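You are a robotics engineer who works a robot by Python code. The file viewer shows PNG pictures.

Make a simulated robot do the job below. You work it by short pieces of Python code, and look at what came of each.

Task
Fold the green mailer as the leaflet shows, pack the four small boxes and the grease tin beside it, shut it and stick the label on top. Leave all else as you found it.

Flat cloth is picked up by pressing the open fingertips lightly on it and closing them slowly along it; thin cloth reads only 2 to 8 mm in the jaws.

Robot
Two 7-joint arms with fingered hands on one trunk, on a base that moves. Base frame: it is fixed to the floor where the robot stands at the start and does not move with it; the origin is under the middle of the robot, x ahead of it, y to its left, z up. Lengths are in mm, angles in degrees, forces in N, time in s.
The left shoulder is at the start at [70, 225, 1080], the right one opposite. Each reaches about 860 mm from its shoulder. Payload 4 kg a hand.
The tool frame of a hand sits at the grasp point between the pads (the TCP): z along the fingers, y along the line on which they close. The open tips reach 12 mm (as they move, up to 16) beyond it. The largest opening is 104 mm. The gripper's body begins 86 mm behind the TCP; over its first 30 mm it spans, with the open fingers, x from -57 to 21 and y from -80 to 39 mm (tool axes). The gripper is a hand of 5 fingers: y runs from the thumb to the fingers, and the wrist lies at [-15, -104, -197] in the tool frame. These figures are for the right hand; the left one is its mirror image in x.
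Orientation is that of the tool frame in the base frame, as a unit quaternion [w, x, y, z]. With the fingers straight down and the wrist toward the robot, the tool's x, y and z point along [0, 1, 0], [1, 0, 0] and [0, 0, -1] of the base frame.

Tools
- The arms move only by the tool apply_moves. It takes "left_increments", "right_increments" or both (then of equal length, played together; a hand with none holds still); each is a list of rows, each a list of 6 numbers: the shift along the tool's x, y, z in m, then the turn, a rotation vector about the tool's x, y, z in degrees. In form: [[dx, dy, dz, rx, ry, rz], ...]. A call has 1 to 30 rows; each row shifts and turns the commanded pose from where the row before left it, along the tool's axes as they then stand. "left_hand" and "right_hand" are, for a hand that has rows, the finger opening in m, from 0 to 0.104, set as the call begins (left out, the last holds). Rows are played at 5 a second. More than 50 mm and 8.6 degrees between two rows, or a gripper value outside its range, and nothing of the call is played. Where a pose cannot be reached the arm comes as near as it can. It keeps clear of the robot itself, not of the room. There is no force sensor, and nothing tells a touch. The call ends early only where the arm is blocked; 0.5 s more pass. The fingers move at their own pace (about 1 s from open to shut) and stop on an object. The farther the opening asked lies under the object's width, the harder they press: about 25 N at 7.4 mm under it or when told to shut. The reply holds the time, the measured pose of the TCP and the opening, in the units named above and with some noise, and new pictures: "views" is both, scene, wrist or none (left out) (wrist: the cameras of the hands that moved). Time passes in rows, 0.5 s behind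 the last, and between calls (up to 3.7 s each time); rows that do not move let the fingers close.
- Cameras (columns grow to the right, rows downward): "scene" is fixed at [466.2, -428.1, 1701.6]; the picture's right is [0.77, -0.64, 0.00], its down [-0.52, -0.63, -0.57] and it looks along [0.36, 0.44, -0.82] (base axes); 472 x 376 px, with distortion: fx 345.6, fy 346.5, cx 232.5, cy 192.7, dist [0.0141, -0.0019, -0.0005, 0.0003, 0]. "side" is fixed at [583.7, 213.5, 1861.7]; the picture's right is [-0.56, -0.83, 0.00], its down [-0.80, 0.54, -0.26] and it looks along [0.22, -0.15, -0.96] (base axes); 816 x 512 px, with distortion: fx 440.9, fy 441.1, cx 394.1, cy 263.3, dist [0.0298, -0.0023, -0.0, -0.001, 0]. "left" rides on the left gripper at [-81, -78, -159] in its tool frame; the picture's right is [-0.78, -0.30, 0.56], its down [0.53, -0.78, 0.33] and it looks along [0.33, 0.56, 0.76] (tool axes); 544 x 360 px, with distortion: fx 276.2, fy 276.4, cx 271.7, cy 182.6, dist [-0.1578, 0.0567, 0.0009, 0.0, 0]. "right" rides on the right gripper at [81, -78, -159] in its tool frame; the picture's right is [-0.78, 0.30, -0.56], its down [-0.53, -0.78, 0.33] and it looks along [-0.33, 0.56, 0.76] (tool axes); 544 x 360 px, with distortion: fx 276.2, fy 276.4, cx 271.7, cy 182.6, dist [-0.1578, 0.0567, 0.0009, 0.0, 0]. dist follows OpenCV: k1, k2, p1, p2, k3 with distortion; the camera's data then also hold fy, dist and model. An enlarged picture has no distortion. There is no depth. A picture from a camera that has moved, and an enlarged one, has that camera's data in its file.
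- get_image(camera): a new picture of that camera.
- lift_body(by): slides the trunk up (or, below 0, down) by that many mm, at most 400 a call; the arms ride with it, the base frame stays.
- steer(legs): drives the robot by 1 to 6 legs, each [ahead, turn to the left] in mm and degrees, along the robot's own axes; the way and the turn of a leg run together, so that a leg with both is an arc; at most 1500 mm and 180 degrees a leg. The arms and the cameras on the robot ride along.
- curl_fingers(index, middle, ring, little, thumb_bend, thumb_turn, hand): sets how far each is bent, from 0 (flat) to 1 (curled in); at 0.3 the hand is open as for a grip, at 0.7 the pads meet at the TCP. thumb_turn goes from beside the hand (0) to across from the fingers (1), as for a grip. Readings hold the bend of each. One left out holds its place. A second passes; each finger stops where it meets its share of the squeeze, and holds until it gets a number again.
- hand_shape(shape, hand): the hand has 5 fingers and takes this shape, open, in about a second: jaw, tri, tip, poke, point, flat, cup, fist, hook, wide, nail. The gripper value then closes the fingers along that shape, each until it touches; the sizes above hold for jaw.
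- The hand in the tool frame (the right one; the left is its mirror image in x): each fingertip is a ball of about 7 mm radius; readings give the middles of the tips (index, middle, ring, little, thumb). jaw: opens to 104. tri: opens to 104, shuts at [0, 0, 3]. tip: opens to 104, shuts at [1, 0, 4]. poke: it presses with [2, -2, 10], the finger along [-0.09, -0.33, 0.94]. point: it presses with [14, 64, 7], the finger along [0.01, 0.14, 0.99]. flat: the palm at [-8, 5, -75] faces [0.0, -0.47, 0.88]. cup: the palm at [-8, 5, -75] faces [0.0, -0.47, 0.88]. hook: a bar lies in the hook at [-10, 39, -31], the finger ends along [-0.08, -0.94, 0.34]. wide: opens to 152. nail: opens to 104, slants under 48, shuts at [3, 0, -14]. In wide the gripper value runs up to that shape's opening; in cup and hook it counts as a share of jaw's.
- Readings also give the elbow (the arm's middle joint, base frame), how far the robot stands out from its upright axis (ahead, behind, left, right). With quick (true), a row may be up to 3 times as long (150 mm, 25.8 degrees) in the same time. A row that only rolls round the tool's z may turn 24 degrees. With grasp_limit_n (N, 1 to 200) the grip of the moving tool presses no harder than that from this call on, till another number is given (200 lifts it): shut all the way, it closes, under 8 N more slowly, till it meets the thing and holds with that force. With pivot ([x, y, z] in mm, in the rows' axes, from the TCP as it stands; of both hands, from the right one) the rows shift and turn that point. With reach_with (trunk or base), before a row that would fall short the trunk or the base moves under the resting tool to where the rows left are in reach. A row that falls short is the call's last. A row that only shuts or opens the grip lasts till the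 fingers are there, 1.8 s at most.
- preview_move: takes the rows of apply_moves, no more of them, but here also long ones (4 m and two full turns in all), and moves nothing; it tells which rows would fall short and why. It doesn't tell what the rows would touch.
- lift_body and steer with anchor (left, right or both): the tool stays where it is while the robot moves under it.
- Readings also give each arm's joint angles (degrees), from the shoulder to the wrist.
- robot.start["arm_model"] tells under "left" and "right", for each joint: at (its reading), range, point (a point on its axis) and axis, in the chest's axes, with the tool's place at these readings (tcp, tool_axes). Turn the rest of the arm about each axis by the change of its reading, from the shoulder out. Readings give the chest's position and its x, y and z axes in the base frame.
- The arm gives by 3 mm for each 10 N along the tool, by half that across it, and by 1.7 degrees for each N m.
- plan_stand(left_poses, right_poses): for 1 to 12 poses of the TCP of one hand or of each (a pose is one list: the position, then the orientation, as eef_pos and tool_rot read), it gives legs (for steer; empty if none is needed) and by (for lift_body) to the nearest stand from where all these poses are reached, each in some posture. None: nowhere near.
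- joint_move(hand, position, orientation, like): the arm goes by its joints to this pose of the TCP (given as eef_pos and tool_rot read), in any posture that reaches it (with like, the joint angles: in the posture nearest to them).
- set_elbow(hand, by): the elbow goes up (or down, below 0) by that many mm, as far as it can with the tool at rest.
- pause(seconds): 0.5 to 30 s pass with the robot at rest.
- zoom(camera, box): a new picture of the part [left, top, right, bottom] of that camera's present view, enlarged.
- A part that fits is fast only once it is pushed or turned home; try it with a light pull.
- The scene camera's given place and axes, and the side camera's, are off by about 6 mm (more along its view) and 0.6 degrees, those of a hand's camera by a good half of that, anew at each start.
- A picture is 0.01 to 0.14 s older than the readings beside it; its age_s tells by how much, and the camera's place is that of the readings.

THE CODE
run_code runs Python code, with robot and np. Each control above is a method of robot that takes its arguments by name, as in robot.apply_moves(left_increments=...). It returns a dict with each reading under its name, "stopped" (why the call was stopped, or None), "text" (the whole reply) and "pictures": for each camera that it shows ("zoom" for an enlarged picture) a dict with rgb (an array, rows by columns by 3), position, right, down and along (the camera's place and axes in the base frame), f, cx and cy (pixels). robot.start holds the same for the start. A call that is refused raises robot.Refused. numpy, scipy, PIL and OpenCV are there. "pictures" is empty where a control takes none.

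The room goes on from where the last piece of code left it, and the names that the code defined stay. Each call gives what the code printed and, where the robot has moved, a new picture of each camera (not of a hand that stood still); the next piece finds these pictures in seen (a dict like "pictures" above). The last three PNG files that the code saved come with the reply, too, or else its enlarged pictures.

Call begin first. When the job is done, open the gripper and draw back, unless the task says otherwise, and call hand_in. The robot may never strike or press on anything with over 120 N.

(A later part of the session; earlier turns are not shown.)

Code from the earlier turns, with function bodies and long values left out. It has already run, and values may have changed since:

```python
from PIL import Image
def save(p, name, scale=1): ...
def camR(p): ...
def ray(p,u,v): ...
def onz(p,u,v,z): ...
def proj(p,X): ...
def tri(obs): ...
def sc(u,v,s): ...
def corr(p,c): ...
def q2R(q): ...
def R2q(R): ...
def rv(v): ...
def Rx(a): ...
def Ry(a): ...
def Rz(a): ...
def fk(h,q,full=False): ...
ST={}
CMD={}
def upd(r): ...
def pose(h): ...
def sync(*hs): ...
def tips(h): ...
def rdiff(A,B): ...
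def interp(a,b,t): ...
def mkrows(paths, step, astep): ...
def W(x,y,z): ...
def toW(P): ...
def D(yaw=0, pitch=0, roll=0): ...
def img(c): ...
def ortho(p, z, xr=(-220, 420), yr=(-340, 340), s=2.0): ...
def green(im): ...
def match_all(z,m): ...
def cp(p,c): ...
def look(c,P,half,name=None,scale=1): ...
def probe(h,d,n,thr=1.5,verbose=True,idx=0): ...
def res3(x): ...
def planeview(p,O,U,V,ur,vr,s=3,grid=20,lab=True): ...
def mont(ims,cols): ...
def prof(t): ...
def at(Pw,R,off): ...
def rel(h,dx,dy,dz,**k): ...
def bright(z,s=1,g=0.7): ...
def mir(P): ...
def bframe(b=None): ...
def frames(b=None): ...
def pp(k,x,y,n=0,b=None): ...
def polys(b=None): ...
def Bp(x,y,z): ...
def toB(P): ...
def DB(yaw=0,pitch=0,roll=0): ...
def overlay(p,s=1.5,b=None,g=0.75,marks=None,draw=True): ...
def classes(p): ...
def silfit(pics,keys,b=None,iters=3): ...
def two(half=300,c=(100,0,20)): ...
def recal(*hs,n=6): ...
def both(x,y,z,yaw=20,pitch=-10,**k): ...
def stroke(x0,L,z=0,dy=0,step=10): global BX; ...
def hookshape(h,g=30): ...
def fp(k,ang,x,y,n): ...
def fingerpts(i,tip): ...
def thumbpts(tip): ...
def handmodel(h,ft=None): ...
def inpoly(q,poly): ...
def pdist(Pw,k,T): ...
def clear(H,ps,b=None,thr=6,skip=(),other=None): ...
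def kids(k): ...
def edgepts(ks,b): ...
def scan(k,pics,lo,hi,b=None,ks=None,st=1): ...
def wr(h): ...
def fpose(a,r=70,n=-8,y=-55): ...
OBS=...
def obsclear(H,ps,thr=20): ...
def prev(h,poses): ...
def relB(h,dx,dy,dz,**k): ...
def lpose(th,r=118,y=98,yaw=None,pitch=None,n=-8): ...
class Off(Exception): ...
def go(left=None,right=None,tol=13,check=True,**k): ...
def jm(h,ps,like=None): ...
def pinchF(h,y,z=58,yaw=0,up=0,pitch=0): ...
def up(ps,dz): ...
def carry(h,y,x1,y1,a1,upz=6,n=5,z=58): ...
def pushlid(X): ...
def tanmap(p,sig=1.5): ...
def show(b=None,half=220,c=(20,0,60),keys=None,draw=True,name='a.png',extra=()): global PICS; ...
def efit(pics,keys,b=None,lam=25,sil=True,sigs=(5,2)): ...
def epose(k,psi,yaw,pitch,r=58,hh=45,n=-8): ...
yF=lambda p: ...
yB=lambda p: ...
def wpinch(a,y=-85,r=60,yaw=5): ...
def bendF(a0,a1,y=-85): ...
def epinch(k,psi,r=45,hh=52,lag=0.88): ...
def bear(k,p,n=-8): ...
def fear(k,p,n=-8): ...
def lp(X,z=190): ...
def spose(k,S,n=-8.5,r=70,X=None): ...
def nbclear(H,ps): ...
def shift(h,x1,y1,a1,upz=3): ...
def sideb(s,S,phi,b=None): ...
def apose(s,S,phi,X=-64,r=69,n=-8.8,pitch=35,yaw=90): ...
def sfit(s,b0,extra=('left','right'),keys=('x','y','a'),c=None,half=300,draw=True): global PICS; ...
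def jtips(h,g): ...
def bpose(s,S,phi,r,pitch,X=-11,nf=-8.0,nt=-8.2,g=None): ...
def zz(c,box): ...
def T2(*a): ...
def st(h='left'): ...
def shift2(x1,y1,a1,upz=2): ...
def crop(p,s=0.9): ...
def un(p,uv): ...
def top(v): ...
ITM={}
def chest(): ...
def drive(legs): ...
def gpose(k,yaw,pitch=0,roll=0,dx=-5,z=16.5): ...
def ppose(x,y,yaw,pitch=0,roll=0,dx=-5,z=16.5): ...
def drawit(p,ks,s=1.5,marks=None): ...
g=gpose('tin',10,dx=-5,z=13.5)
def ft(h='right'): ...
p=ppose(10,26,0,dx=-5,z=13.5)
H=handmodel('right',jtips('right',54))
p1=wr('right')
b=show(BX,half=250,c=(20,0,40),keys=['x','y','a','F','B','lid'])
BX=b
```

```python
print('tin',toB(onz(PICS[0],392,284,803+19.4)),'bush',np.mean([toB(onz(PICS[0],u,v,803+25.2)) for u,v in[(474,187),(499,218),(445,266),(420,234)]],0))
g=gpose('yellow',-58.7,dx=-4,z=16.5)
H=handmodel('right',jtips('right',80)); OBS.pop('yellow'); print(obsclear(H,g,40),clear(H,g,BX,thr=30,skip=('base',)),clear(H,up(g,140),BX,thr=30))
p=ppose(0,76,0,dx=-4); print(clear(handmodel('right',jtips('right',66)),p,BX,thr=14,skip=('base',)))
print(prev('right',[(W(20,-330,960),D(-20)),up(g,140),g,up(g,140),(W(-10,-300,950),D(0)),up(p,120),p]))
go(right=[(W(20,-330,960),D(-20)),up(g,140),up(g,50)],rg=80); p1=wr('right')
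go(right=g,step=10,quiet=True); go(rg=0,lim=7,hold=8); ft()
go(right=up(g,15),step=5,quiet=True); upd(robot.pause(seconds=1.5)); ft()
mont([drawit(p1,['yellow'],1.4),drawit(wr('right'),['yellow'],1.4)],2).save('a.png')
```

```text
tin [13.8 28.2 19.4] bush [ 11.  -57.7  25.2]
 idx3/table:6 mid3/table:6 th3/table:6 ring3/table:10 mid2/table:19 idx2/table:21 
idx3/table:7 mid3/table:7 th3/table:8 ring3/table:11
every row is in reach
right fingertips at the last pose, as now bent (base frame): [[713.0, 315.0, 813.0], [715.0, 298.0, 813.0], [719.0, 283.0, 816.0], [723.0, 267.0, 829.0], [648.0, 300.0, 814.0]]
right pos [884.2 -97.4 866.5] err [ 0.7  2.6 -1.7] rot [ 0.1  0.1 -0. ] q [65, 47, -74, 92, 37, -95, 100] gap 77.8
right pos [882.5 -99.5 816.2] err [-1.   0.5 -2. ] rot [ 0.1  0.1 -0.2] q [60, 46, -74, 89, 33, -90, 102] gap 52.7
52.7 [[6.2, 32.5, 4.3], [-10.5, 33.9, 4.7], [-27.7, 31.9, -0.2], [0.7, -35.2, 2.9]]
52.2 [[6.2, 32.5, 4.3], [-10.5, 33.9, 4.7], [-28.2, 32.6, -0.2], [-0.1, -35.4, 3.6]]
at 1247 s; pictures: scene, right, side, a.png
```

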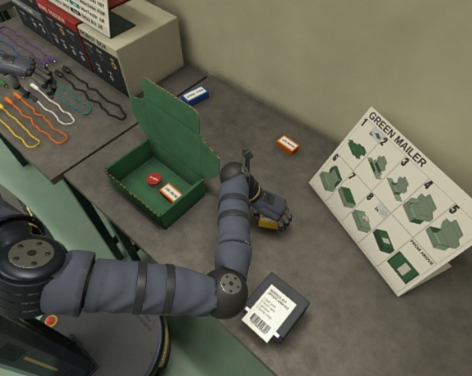

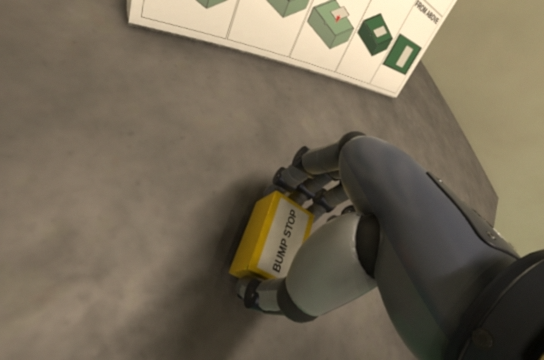

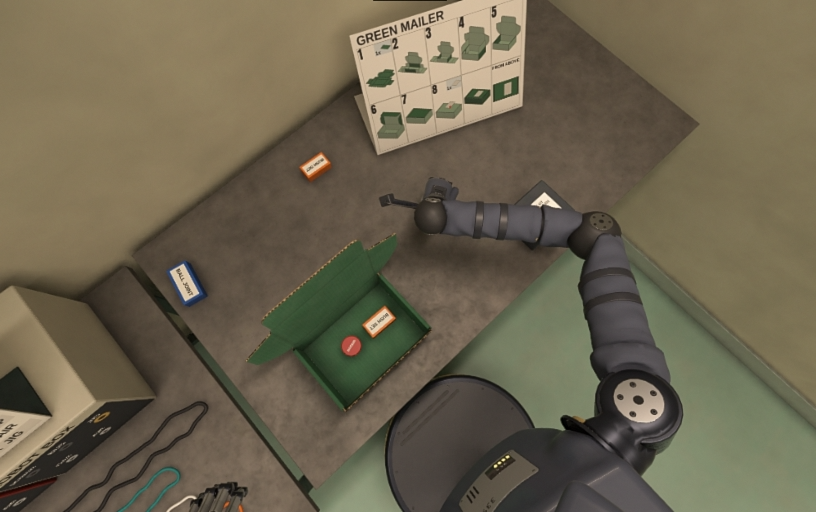

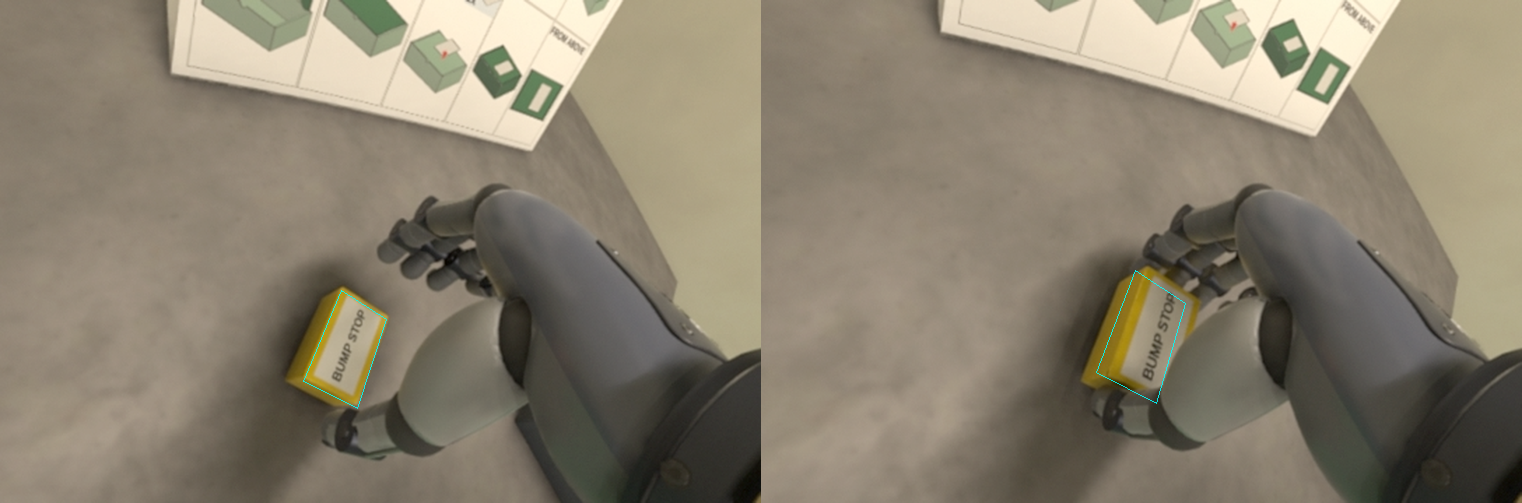

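```python
print(ST['right_fingertips'])
p=ppose(2,75,0,dx=-4)
go(right=[up(g,60),(W(10,-330,900),D(0)),(W(-15,-240,930),D(0))],step=16,quiet=True); ft()
go(right=[up(ppose(-5,-60,0),110),up(p,110)],step=16,quiet=True); ft()
go(right=up(p,15),step=10,quiet=True); go(right=p,step=4); go(rg=66,lim=200,hold=4,quiet=True)
go(right=up(p,35),step=8,quiet=True); go(right=up(ppose(-5,30,0),130),quiet=True)
go(right=[(W(-20,-200,960),D(0)),(W(-20,-300,960),D(0))],quiet=True)
upd(robot.hand_shape(shape='poke',hand='right')); print(ST['right_fingertips'])
b=show(BX,half=250,c=(20,0,40),keys=['x','y','a','F','B','lid']); BX=b
```

```text
[[6.2, 32.5, 4.3], [-10.5, 33.9, 4.7], [-28.2, 32.6, -0.2], [-43.2, 29.6, -11.6], [-0.1, -35.4, 3.6]]
52.5 [[4.6, 32.9, 4.5], [-10.8, 32.1, 4.1], [-26.9, 32.8, -0.1], [1.4, -35.5, 2.9]]
52.5 [[6.0, 33.4, 4.3], [-11.4, 34.6, 4.1], [-26.9, 32.8, -0.1], [0.3, -34.8, 3.4]]
right pos [682.6 305.7 818.4] err [-1.   2.7 -1.3] rot [-0.2  0.1  0. ] q [65, 6, -94, 102, 27, -93, 96] gap 52.5
[[1.0, 5.3, 4.9], [-8.9, -2.7, -43.0], [-25.4, -7.3, -50.7], [-39.3, -9.0, -55.0], [10.7, 0.4, -38.6]]
{'x': -9.4, 'y': -5.1, 'a': -0.1, 'F': 88.0, 'B': 86.2, 'lid': -1.1}
at 1269 s; pictures: scene, right, side, a.png
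```

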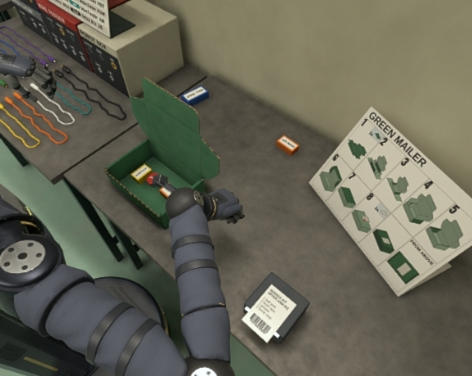

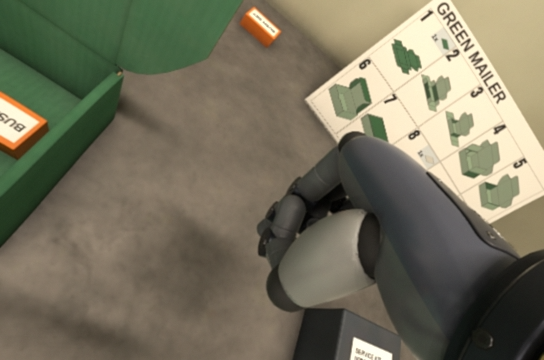

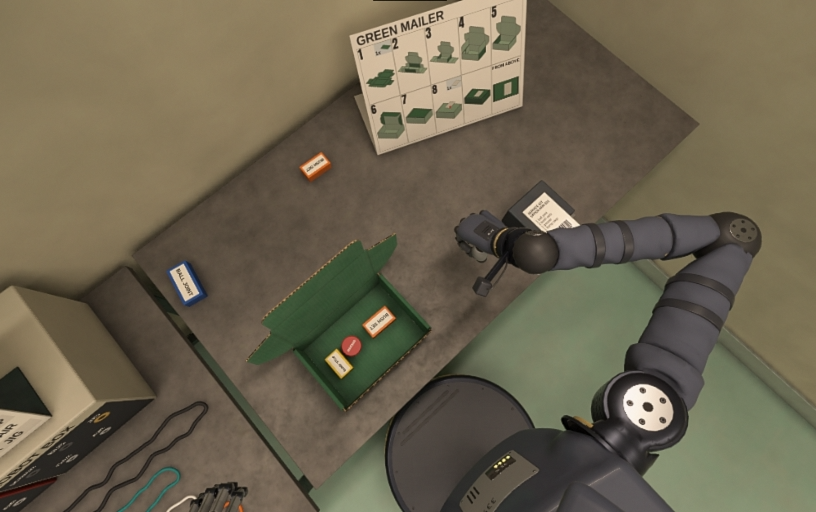

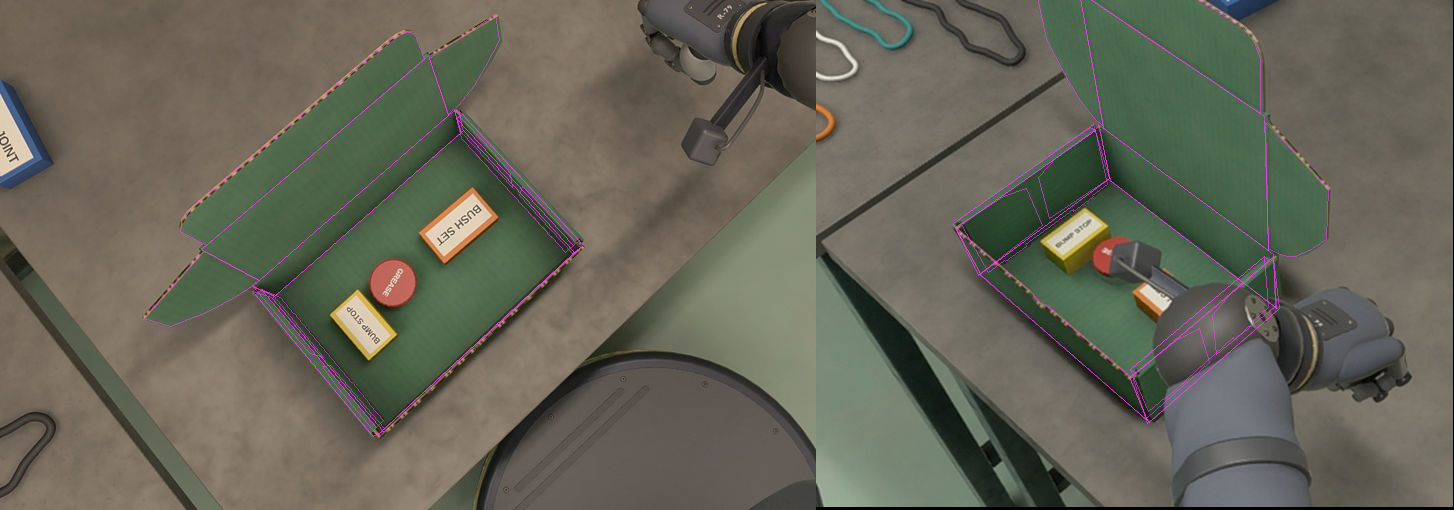

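```python
yl=np.mean([toB(onz(PICS[0],u,v,803+26.9)) for u,v in[(358,289),(397,334),(369,361),(330,316)]],0); print(yl)
H=handmodel('right'); tp=np.array(ST['right_fingertips'][0])
def pk(x,y,z=11,pitch=10): return at(Bp(x,y,z),DB(0,pitch),tp)
PUSH=[(-57.7,11-19.5-7,57-19.5-7),(28,14-22-7,56-22-7),(yl[1],yl[0]-28.6-7,48-28.6-7)]
for y,x0,x1 in PUSH: print(clear(H,pk(x0-10,y),BX,thr=10,skip=('base',)),'|',clear(H,pk(x1,y),BX,thr=10,skip=('base',)))
go(right=[pk(-25,-200,150),pk(-25,-58,130)],quiet=True)
for y,x0,x1 in PUSH:
    go(right=[pk(x0-10,y,60),pk(x0-10,y,25)],step=15,quiet=True); go(right=pk(x0-10,y),step=7,quiet=True)
    go(right=pk(x1,y),step=5); go(right=[pk(x1-8,y,15),pk(x1-12,y,60)],step=12,quiet=True)
go(right=[pk(-15,60,140),pk(-20,-200,160),pk(-20,-300,160)],quiet=True)
b=show(BX,half=250,c=(20,0,40),keys=['x','y','a','F','B','lid']); BX=b
```

```text
[ 0.7 74.4 26.9]
th1/F:4 idx3/table:5 lit1/IR:8 lit1/PR:9 lit2/IR:10 | idx3/table:5 lit1/IR:8 lit1/PR:9 lit2/IR:10
th1/F:5 idx3/table:5 | idx3/table:5
th1/F:-12 th2/F:-5 idx3/table:5 lit3/F:10 | idx3/table:5
Traceback (most recent call last):
  File "code145", line 6, in <module>
    go(right=[pk(-25,-200,150),pk(-25,-58,130)],quiet=True)
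    ~~^^^^^^^^^^^^^^^^^^^^^^^^^^^^^^^^^^^^^^^^^^^^^^^^^^^^^
  File "code59", line 13, in go
    if 'fall short' in t: raise Off('preview: '+t[:400])
                          ^^^^^^^^^^^^^^^^^^^^^^^^^^^^^^
Off: preview: right hand would fall short: row 1, 2 (row 1: joint 4 at its end (1 is at the shoulder); short by 33.0 mm and 4.0 degrees; another posture of the arm reaches the last pose; with reach_with the robot looks for a place from which the rows are in reach)
right fingertips at the last pose, as now bent (base frame): [[677.0, 165.0, 930.0], [662.0, 153.0, 976.0], [659.0, 136.0, 984.0], [658.0, 122.0, 987
at 1269 s; pictures: scene, side
```

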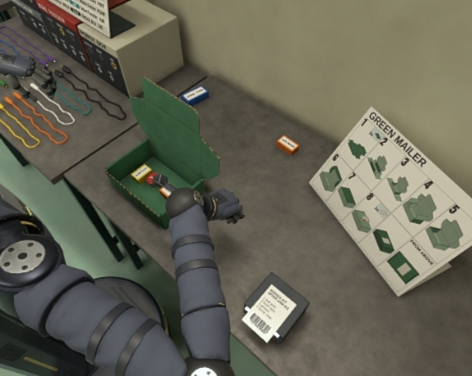

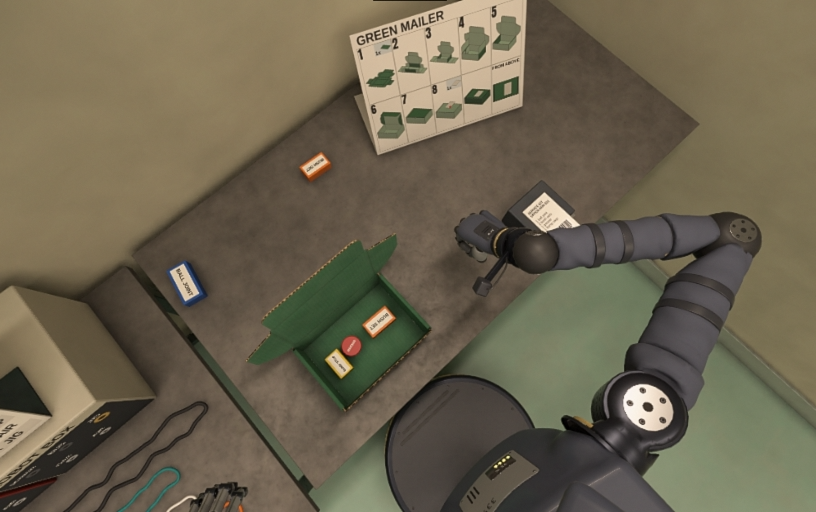

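```python
def pk(x,y,z=11,pitch=0): return at(Bp(x,y,z),DB(0,pitch),tp)
PUSH=[(-57,11-19.5-12,57-19.5-12),(28,14-23-10,55-23-10),(74,0.7-28.6-12,47-28.6-12)]
for y,x0,x1 in PUSH: print(clear(H,pk(x0-6,y),BX,thr=10,skip=('base',)),'|',clear(H,pk(x1,y),BX,thr=10,skip=('base',)))
print([ (pt,clear(H,pk(-46,74,pitch=pt),BX,thr=10,skip=('base',))) for pt in(0,-4,-8)])
go(right=[pk(-5,-200,140),pk(-10,-57,120)],quiet=True)
for y,x0,x1 in PUSH[:2]:
    go(right=[pk(x0-6,y,60),pk(x0-6,y,25)],step=15,quiet=True); go(right=pk(x0-6,y),step=7,quiet=True)
    go(right=pk(x1,y),step=5); go(right=[pk(x1-8,y,15),pk(x1-12,y,60)],step=12,quiet=True)
b=show(BX,half=250,c=(20,0,40),extra=['right'])
```

```text
idx3/table:5 lit1/IR:9 lit1/PR:10 | idx3/table:5 lit1/IR:9 lit1/PR:10
idx3/table:5 | idx3/table:5
th1/F:-2 th2/F:3 idx3/table:5 | idx3/table:5
[(0, 'th1/F:-2 th2/F:3 idx3/table:5'), (-4, 'th1/F:3 idx3/table:5 th2/F:7'), (-8, 'idx3/table:5 th1/F:8')]
right pos [722.  171.1 817.4] err [ 0.2  1.  -1.5] rot [-0.   0.2 -0.1] q [66, 30, -94, 116, 27, -84, 91] gap 0.0
right pos [705.5 257.  816.2] err [-0.6  3.3 -2.7] rot [-0.   0.2 -0.1] q [66, 14, -95, 106, 28, -89, 94] gap 0.0
at 1286 s; pictures: scene, right, side, a.png
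```

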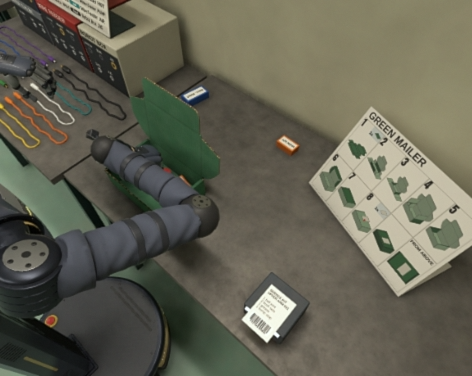

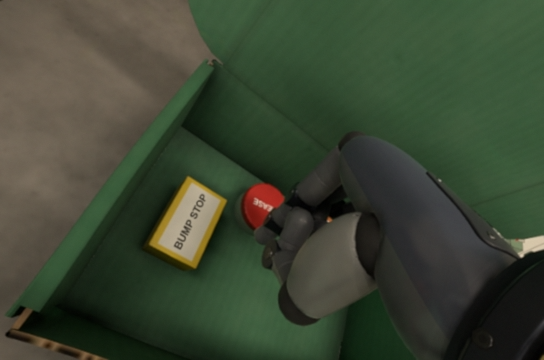

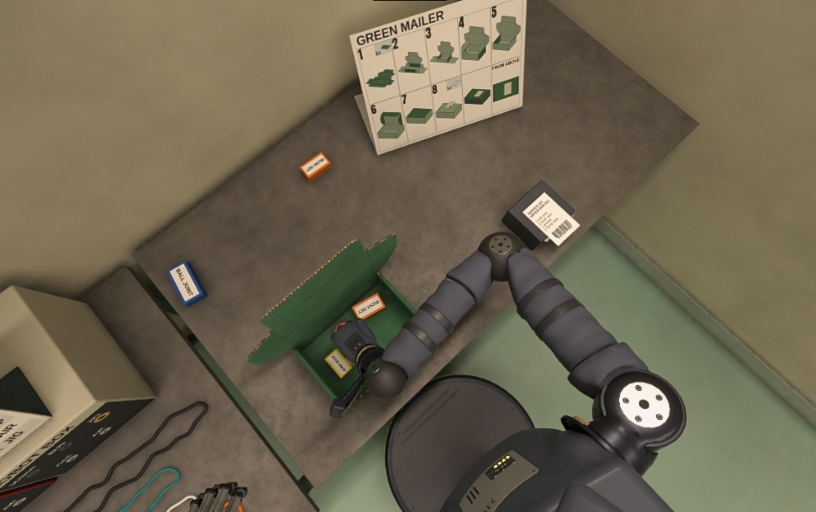

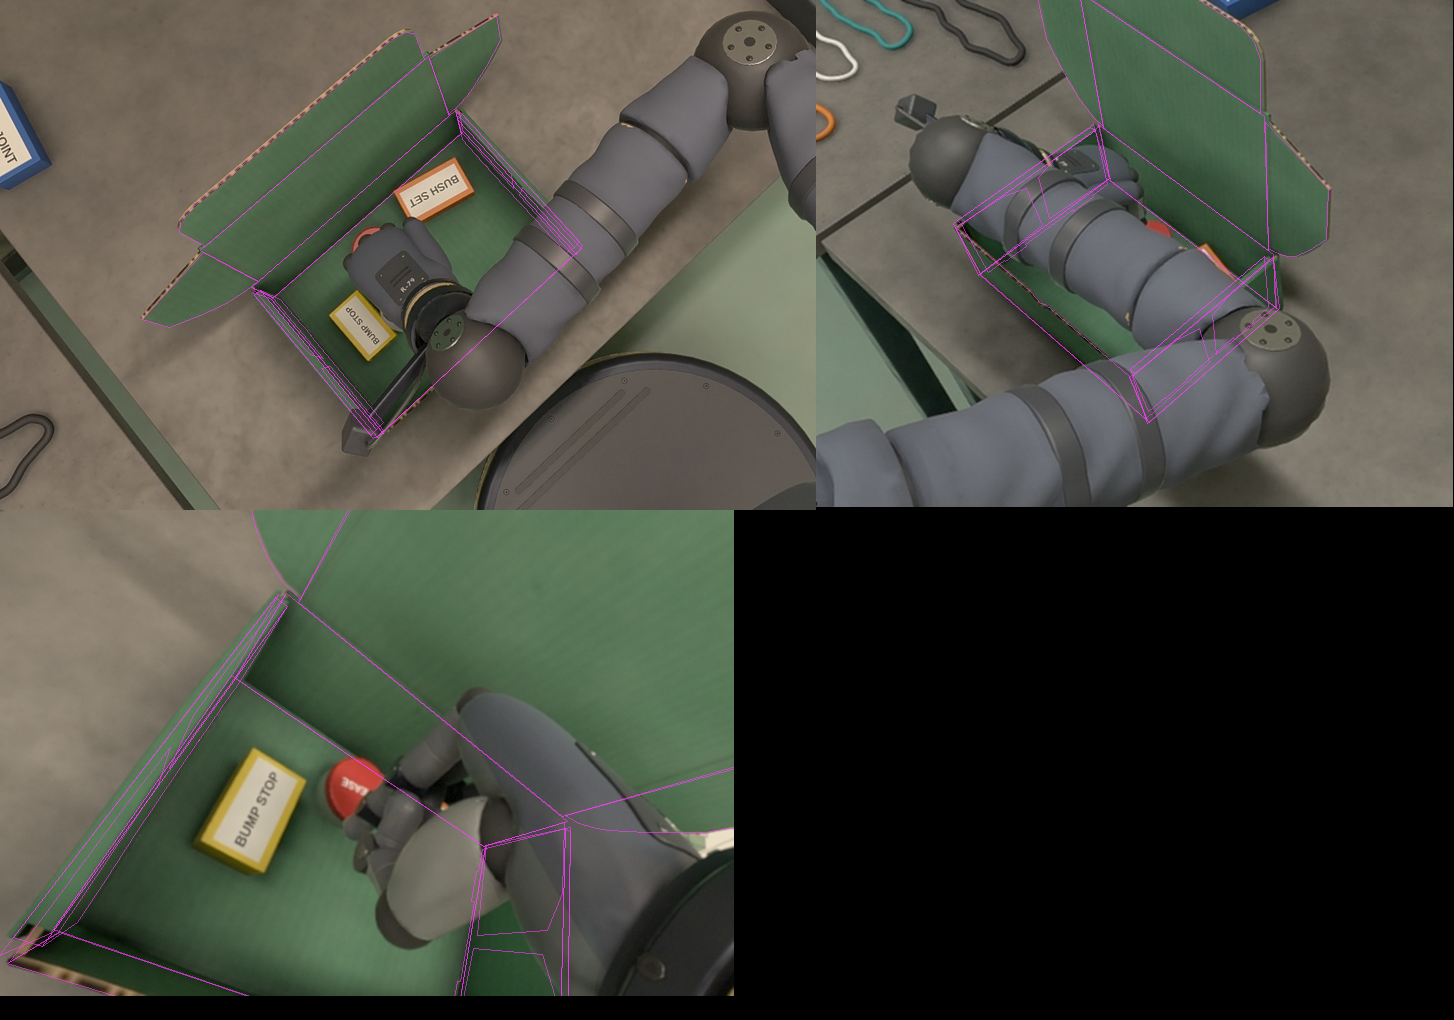

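```python
y=73; x0=-48; x1=47-28.6-14
go(right=[pk(-20,y,70,-7),pk(x0,y,60,-7),pk(x0,y,28,-7)],step=15,quiet=True); go(right=pk(x0,y,12,-7),step=7,quiet=True)
go(right=pk(x1,y,12,-7),step=5); go(right=[pk(x1-8,y,15,-7),pk(x1-14,y,60,-4)],step=12,quiet=True)
go(right=[pk(-5,-66,60),pk(2,-66,12)],step=15,quiet=True); go(right=pk(27,-66),step=4,quiet=True); go(right=[pk(18,-66,15),pk(5,-60,130)],step=15,quiet=True)
go(right=[pk(-5,-200,150),pk(-5,-300,160)],quiet=True)
b=show(BX,half=250,c=(20,0,40),keys=['x','y','a','F','B','lid']); BX=b
```

```text
right pos [682.2 296.8 817.3] err [-0.6  1.  -3.2] rot [-0.1 -0.1  0. ] q [65, 7, -92, 100, 35, -91, 92] gap 0.0
{'x': -13.6, 'y': -8.5, 'a': 2.9, 'F': 88.0, 'B': 85.0, 'lid': 0.3}
at 1303 s; pictures: scene, right, side, a.png
```

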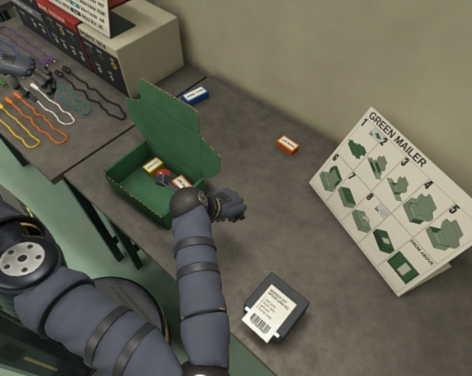

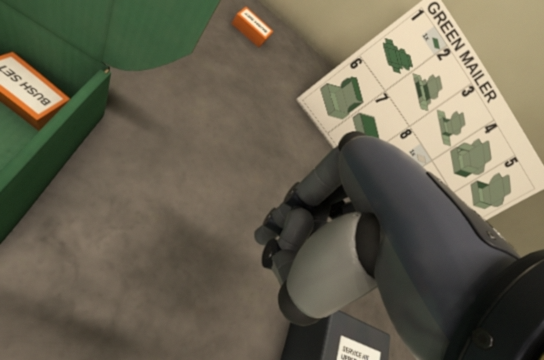

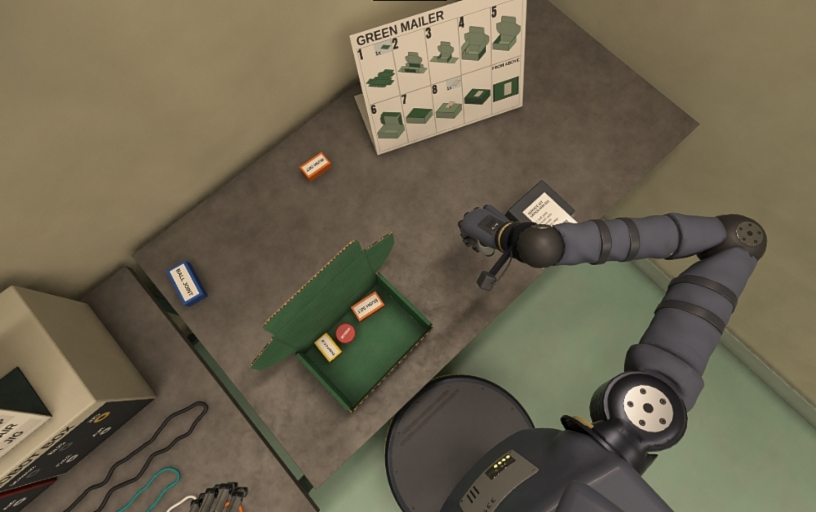

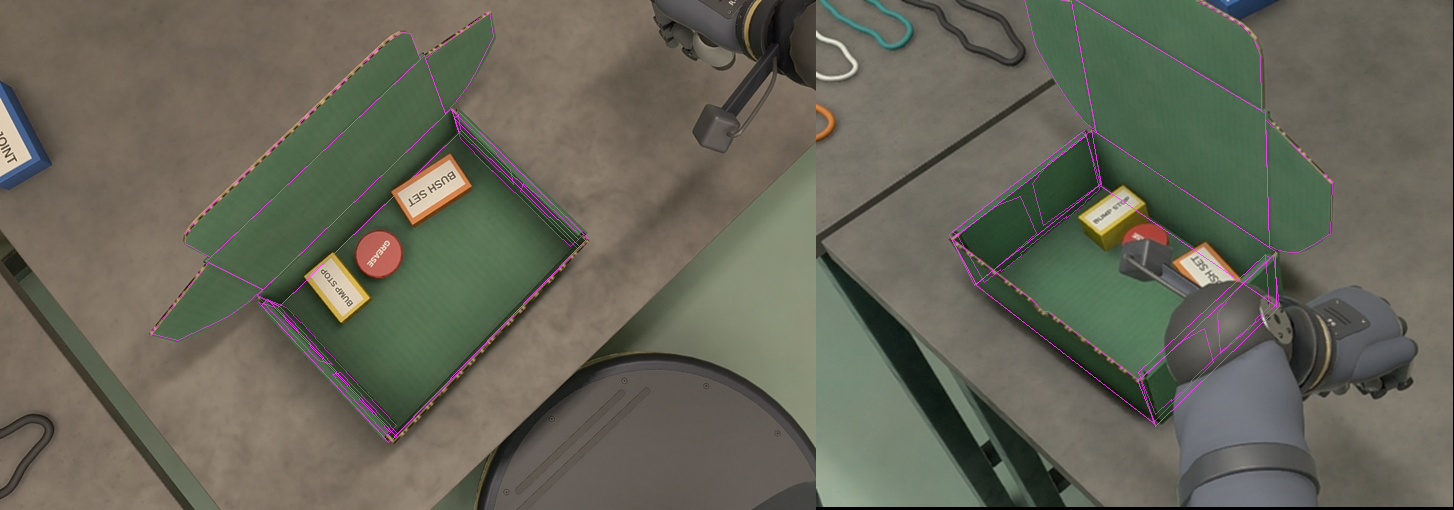

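```python
go(right=(W(0,-360,980),D(0)),quiet=True)
upd(robot.hand_shape(shape='jaw',hand='right')); go(rg=66,hold=2,quiet=True)
print(toW(pose('left')[0]),toW(np.array(ST['left_elbow'])))
drive([[112,0]])
g=gpose('bush1',-3.4,pitch=8,dx=-5,z=16)
OBS.pop('bush1'); H=handmodel('right')
print(obsclear(H,g,60),clear(H,g,BX,thr=8,skip=('base',)))
print(prev('right',[(W(300,-290,940),D(0,8)),up(g,50),g]))
Image.new('RGB',(8,8)).save('a.png')
```

```text
[-100.2  326.3 1052.1] [-494.9  510.4 1276.8]
None [-348.5   -9.1 1171.1   -0.9]
recal left [ 1.2  0.   0.   0.  -0.  -0. ]
recal right [ 0.6 -1.2  0.4  0.  -0.   0. ]
 th3/table:0
every row is in reach
right fingertips at the last pose, as now bent (base frame): [[1181.0, 100.0, 819.0], [1182.0, 84.0, 819.0], [1184.0, 68.0, 823.0], [1186.0, 52.0, 835.0], [1102.0, 87.0, 809.0]]
at 1311 s; pictures: scene, right, left, side, a.png
```

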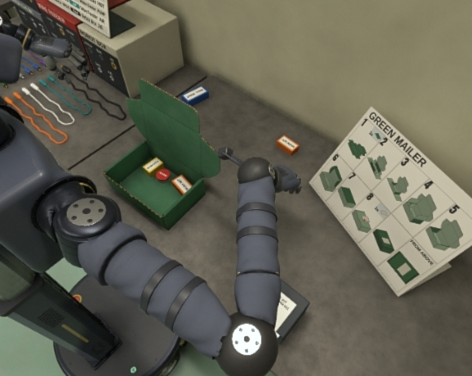

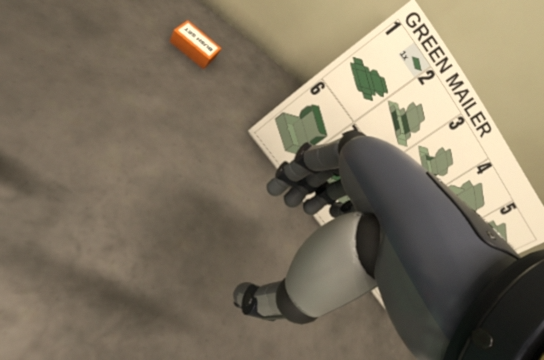

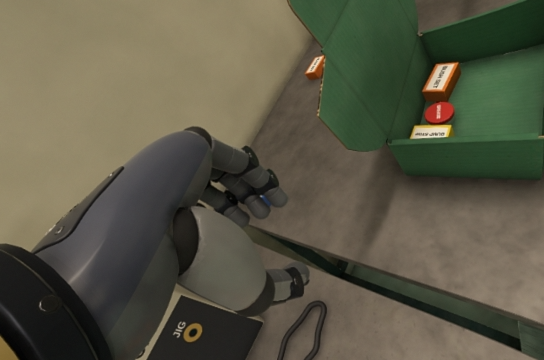

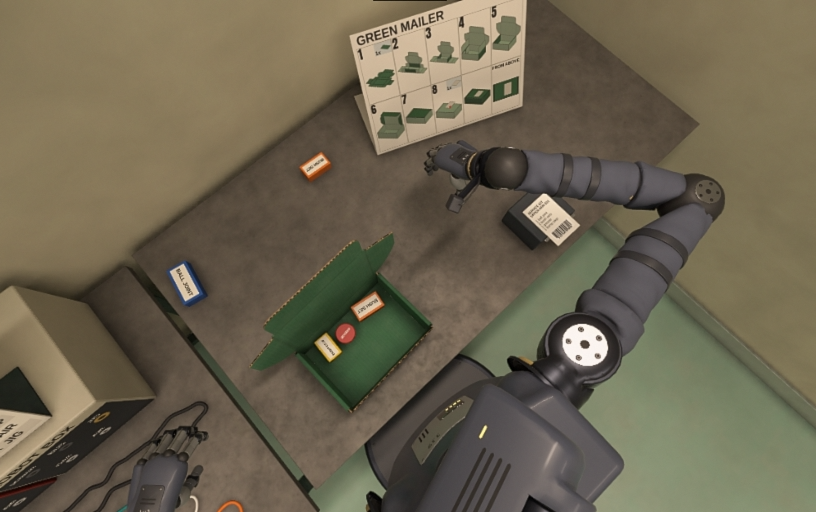

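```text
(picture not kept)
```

```python
def armmodel(h):
    p,R=pose(h); s=1 if h=='left' else -1; w=p+R@np.array([15*s,-104,-197.]); e=np.array(ST[h+'_elbow'],float)
    ca=np.array(ST['chest axes']); sh=np.array(ST['chest position'])+70*ca[0]+225*s*ca[1]
    C=np.vstack([np.linspace(w,e,20),np.linspace(e,sh,20)]); r=np.r_[np.linspace(43,52,20),np.linspace(55,70,20)]
    return (np.array(['fore']*20+['upper']*20),C,r),(np.zeros(3),np.eye(3))
def ac(h,thr=60):
    H,ps=armmodel(h); Hh=handmodel(h)
    print(h,'tcp',toW(pose(h)[0]).round(),'elb',toW(np.array(ST[h+'_elbow'])).round(),'|',clear(H,ps,BX,thr=thr),'|',obsclear(H,ps,thr),'|',' '.join(x for x in clear(Hh,pose(h),BX,thr=30).split() if 'table' not in x),obsclear(Hh,pose(h),30))
for ps in [(W(235,-325,960),D(0,8)),(W(310,-280,950),D(0,8)),(W(370,-250,930),D(0,8)),up(g,90)]:
    go(right=ps,quiet=True); ac('right')
drawit(wr('right'),['bush1'],1.5).save('a.png')
```

```text
right tcp [ 234. -324.  961.] elb [-139. -529. 1136.] |  |  |  
right tcp [ 307. -277.  952.] elb [ -66. -481. 1121.] |  |  |  
right tcp [ 368. -249.  927.] elb [ -23. -434. 1111.] |  |  |  
right tcp [ 413. -202.  909.] elb [  18. -371. 1100.] |  |  |
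at 1317 s; pictures: scene, right, side, a.png
```

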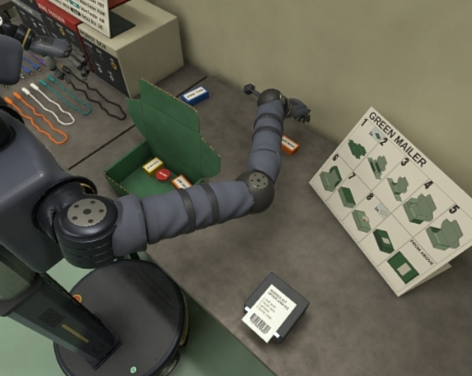

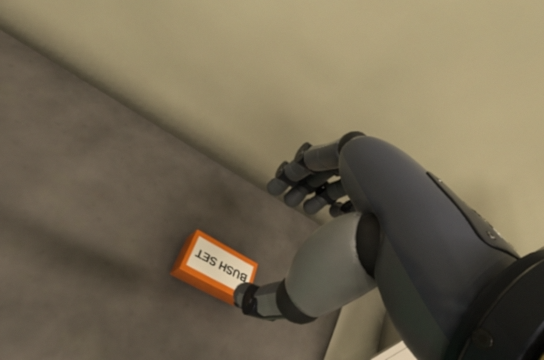

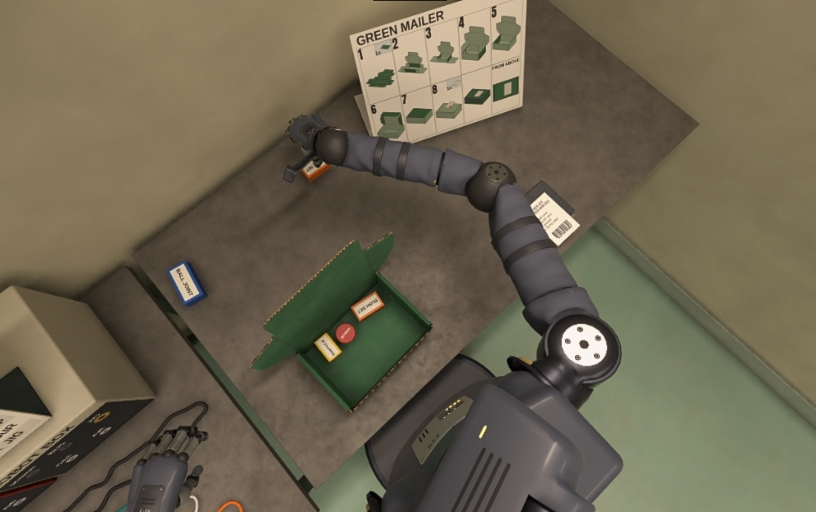

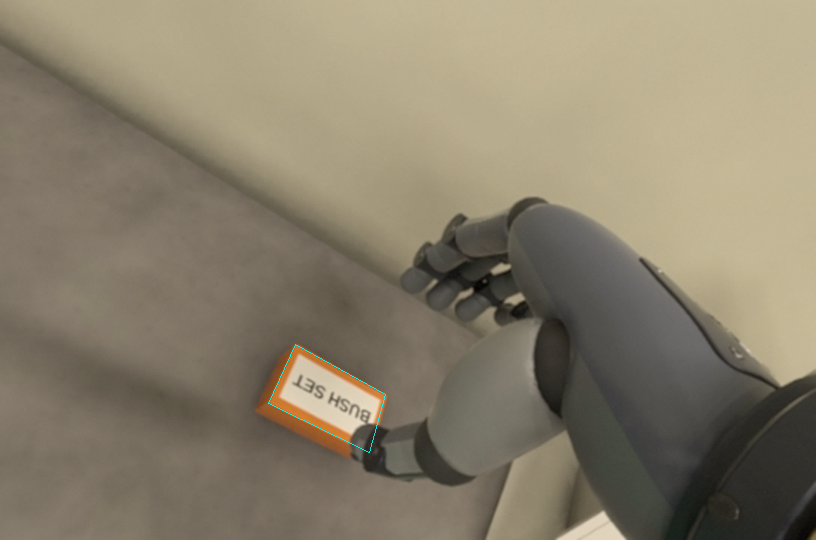

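```python
g=gpose('bush1',-3.4,pitch=2,dx=-6,z=17.5)
go(right=up(g,35),step=15,quiet=True); ac('right'); go(right=g,step=8); ac('right'); go(rg=0,lim=8,hold=7,quiet=True); ft()
go(right=up(g,15),step=5,quiet=True); ft()
ITM['bush1'][:3]=[60,-330,90]; g2=gpose('bush1',0,pitch=2,dx=-6,z=17.5)
for ps in [(W(340,-260,833),g[1]),(W(240,-320,833),g2[1]),up(g2,14)]:
    go(right=ps,step=14,quiet=True); ac('right'); ft()
go(right=g2,step=4,quiet=True); go(rg=56,lim=200,hold=4,quiet=True); go(right=up(g2,30),step=10,quiet=True); go(right=up(g2,150),quiet=True)
drawit(wr('right'),['bush1'],1.5).save('a.png')
```

```text
right tcp [ 414. -201.  854.] elb [  20. -337. 1087.] |  |  |  
right pos [1142.4   93.6  817.6] err [-0.3  3.3 -1.6] rot [-0.2 -0.  -0. ] q [71, 19, -80, 47, 50, -48, 42] gap 66.5
right tcp [ 416. -200.  818.] elb [  19. -326. 1066.] | fore/dR:49 |  |  
33.5 [[6.0, 23.3, 4.8], [-10.3, 23.1, 3.9], [-28.1, 21.9, 0.8], [0.9, -28.4, 2.6]]
33.5 [[6.0, 23.3, 4.8], [-10.3, 23.1, 3.9], [-28.1, 21.9, 0.8], [0.9, -28.4, 2.6]]
right tcp [ 338. -260.  833.] elb [ -35. -430. 1075.] |  |  |  
33.6 [[6.0, 23.3, 4.8], [-10.3, 23.1, 3.9], [-28.4, 22.4, 0.7], [-0.2, -27.7, 2.2]]
right tcp [ 238. -318.  833.] elb [-118. -510. 1093.] |  |  |  
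33.0 [[6.0, 23.3, 4.8], [-10.3, 23.1, 3.9], [-26.4, 22.1, 0.2], [-0.2, -27.7, 2.2]]
right tcp [  60. -323.  834.] elb [-240. -559. 1138.] |  |  |  
32.7 [[4.3, 23.1, 3.4], [-10.3, 23.1, 3.9], [-26.4, 22.1, 0.2], [-0.2, -27.7, 2.2]]
at 1336 s; pictures: scene, right, side, a.png
```

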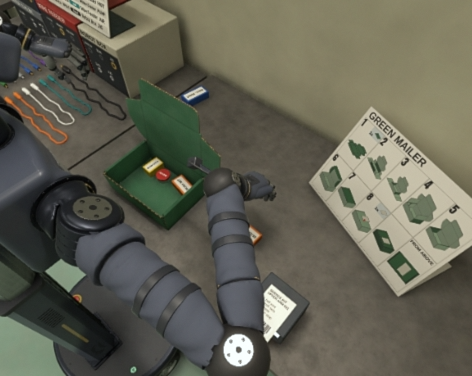

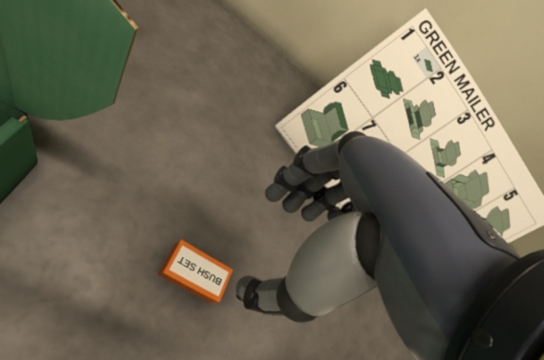

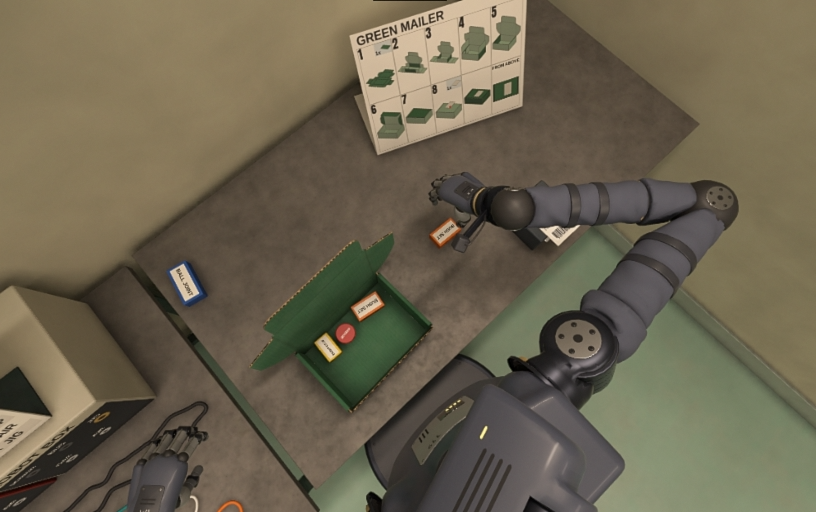

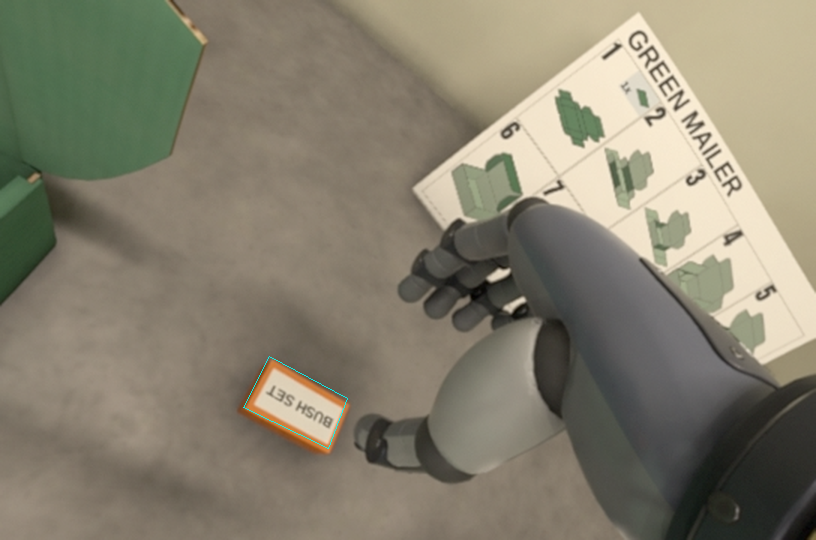

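```python
go(left=(W(-150,500,1070),D(-25,10)),lg=76); ac('left')
drive([[0,-30]]); ac('left'); ac('right')
OBS.pop('ball',None)
for roll in (0,10,18,-10,-18):
    g=gpose('ball',-100.1,roll=roll,dx=10,z=17)
    w=toW(g[0]+g[1]@np.array([15,-104,-197.])); print(roll,w.round(),prev('left',[(W(200,260,1000),D(-80)),up(g,100),g]).split('\n')[0][:150])
Image.new('RGB',(8,8)).save('a.png')
```

```text
left pos [ 482.4  703.2 1069.3] err [ 1.8 -0.5 -0.7] rot [0.1 0.2 0.1] q [89, 145, -73, 118, 134, -73, -51] gap 73.8
left tcp [-148.  499. 1069.] elb [-529.  427. 1168.] |  |  |  
None [-346.7   -8.3 1158.6  -30.9]
recal left [-0.8  0.8  0.   0.   0.   0. ]
recal right [ 0.2 -0.4  0.   0.1 -0.1 -0.2]
left tcp [  78.  333. 1069.] elb [-280.  461. 1136.] |  |  |  
right tcp [-152. -485.  966.] elb [-554. -531. 1160.] |  |  |  
0 [ 408.  320. 1016.] every row is in reach
10 [ 373.  326. 1014.] every row is in reach
18 [ 346.  331. 1007.] every row is in reach
-10 [ 442.  314. 1012.] left hand would fall short: row 3 (row 3: joint 4 at its end (1 is at the shoulder); short by 53.0 mm and 0.0 degrees; the last pose is in reach with 
-18 [ 468.  309. 1004.] left hand would fall short: row 2, 3 (row 2: the arm is stretched; short by 17.0 mm and 2.0 degrees; no clear posture reaches the last pose from here;
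at 1346 s; pictures: scene, right, left, side, a.png
```

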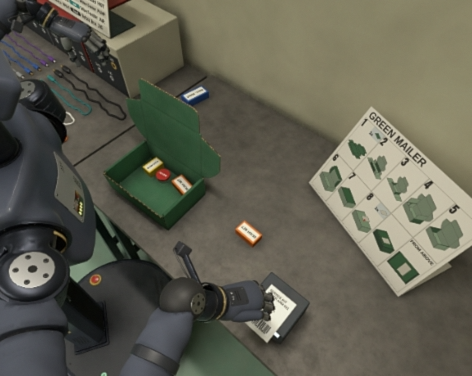

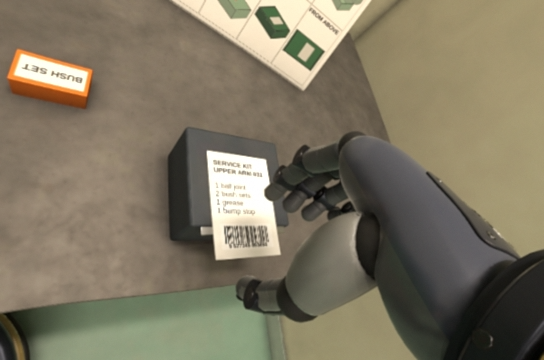

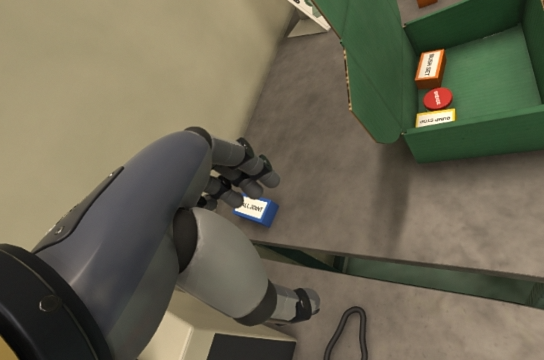

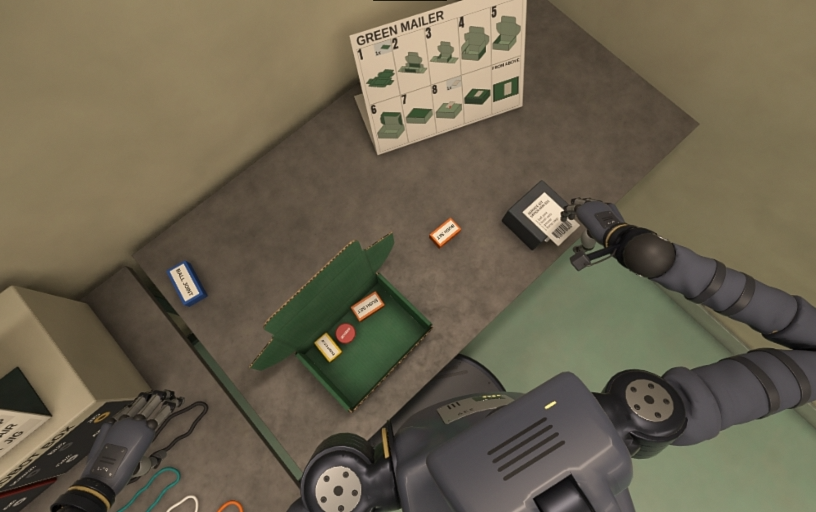

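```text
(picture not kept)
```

```python
g=gpose('ball',-100.1,roll=7,dx=6,z=17)
for ps in [(W(130,280,1040),D(-70,5)),(W(210,255,1000),D(-85,0,7)),(W(300,235,960),D(-97,0,7)),up(g,80)]:
    go(left=ps,quiet=True); ac('left',70)
drawit(wr('left'),['ball'],1.5).save('a.png')
```

```text
left tcp [ 129.  279. 1040.] elb [-191.  481. 1158.] |  |  |  
left tcp [ 209.  256. 1003.] elb [ -99.  471. 1163.] |  |  |  
left tcp [300. 234. 963.] elb [   4.  429. 1168.] |  |  |  
left tcp [378. 218. 899.] elb [  83.  359. 1152.] |  | fore/robotbox:58 |
at 1351 s; pictures: scene, left, side, a.png
```

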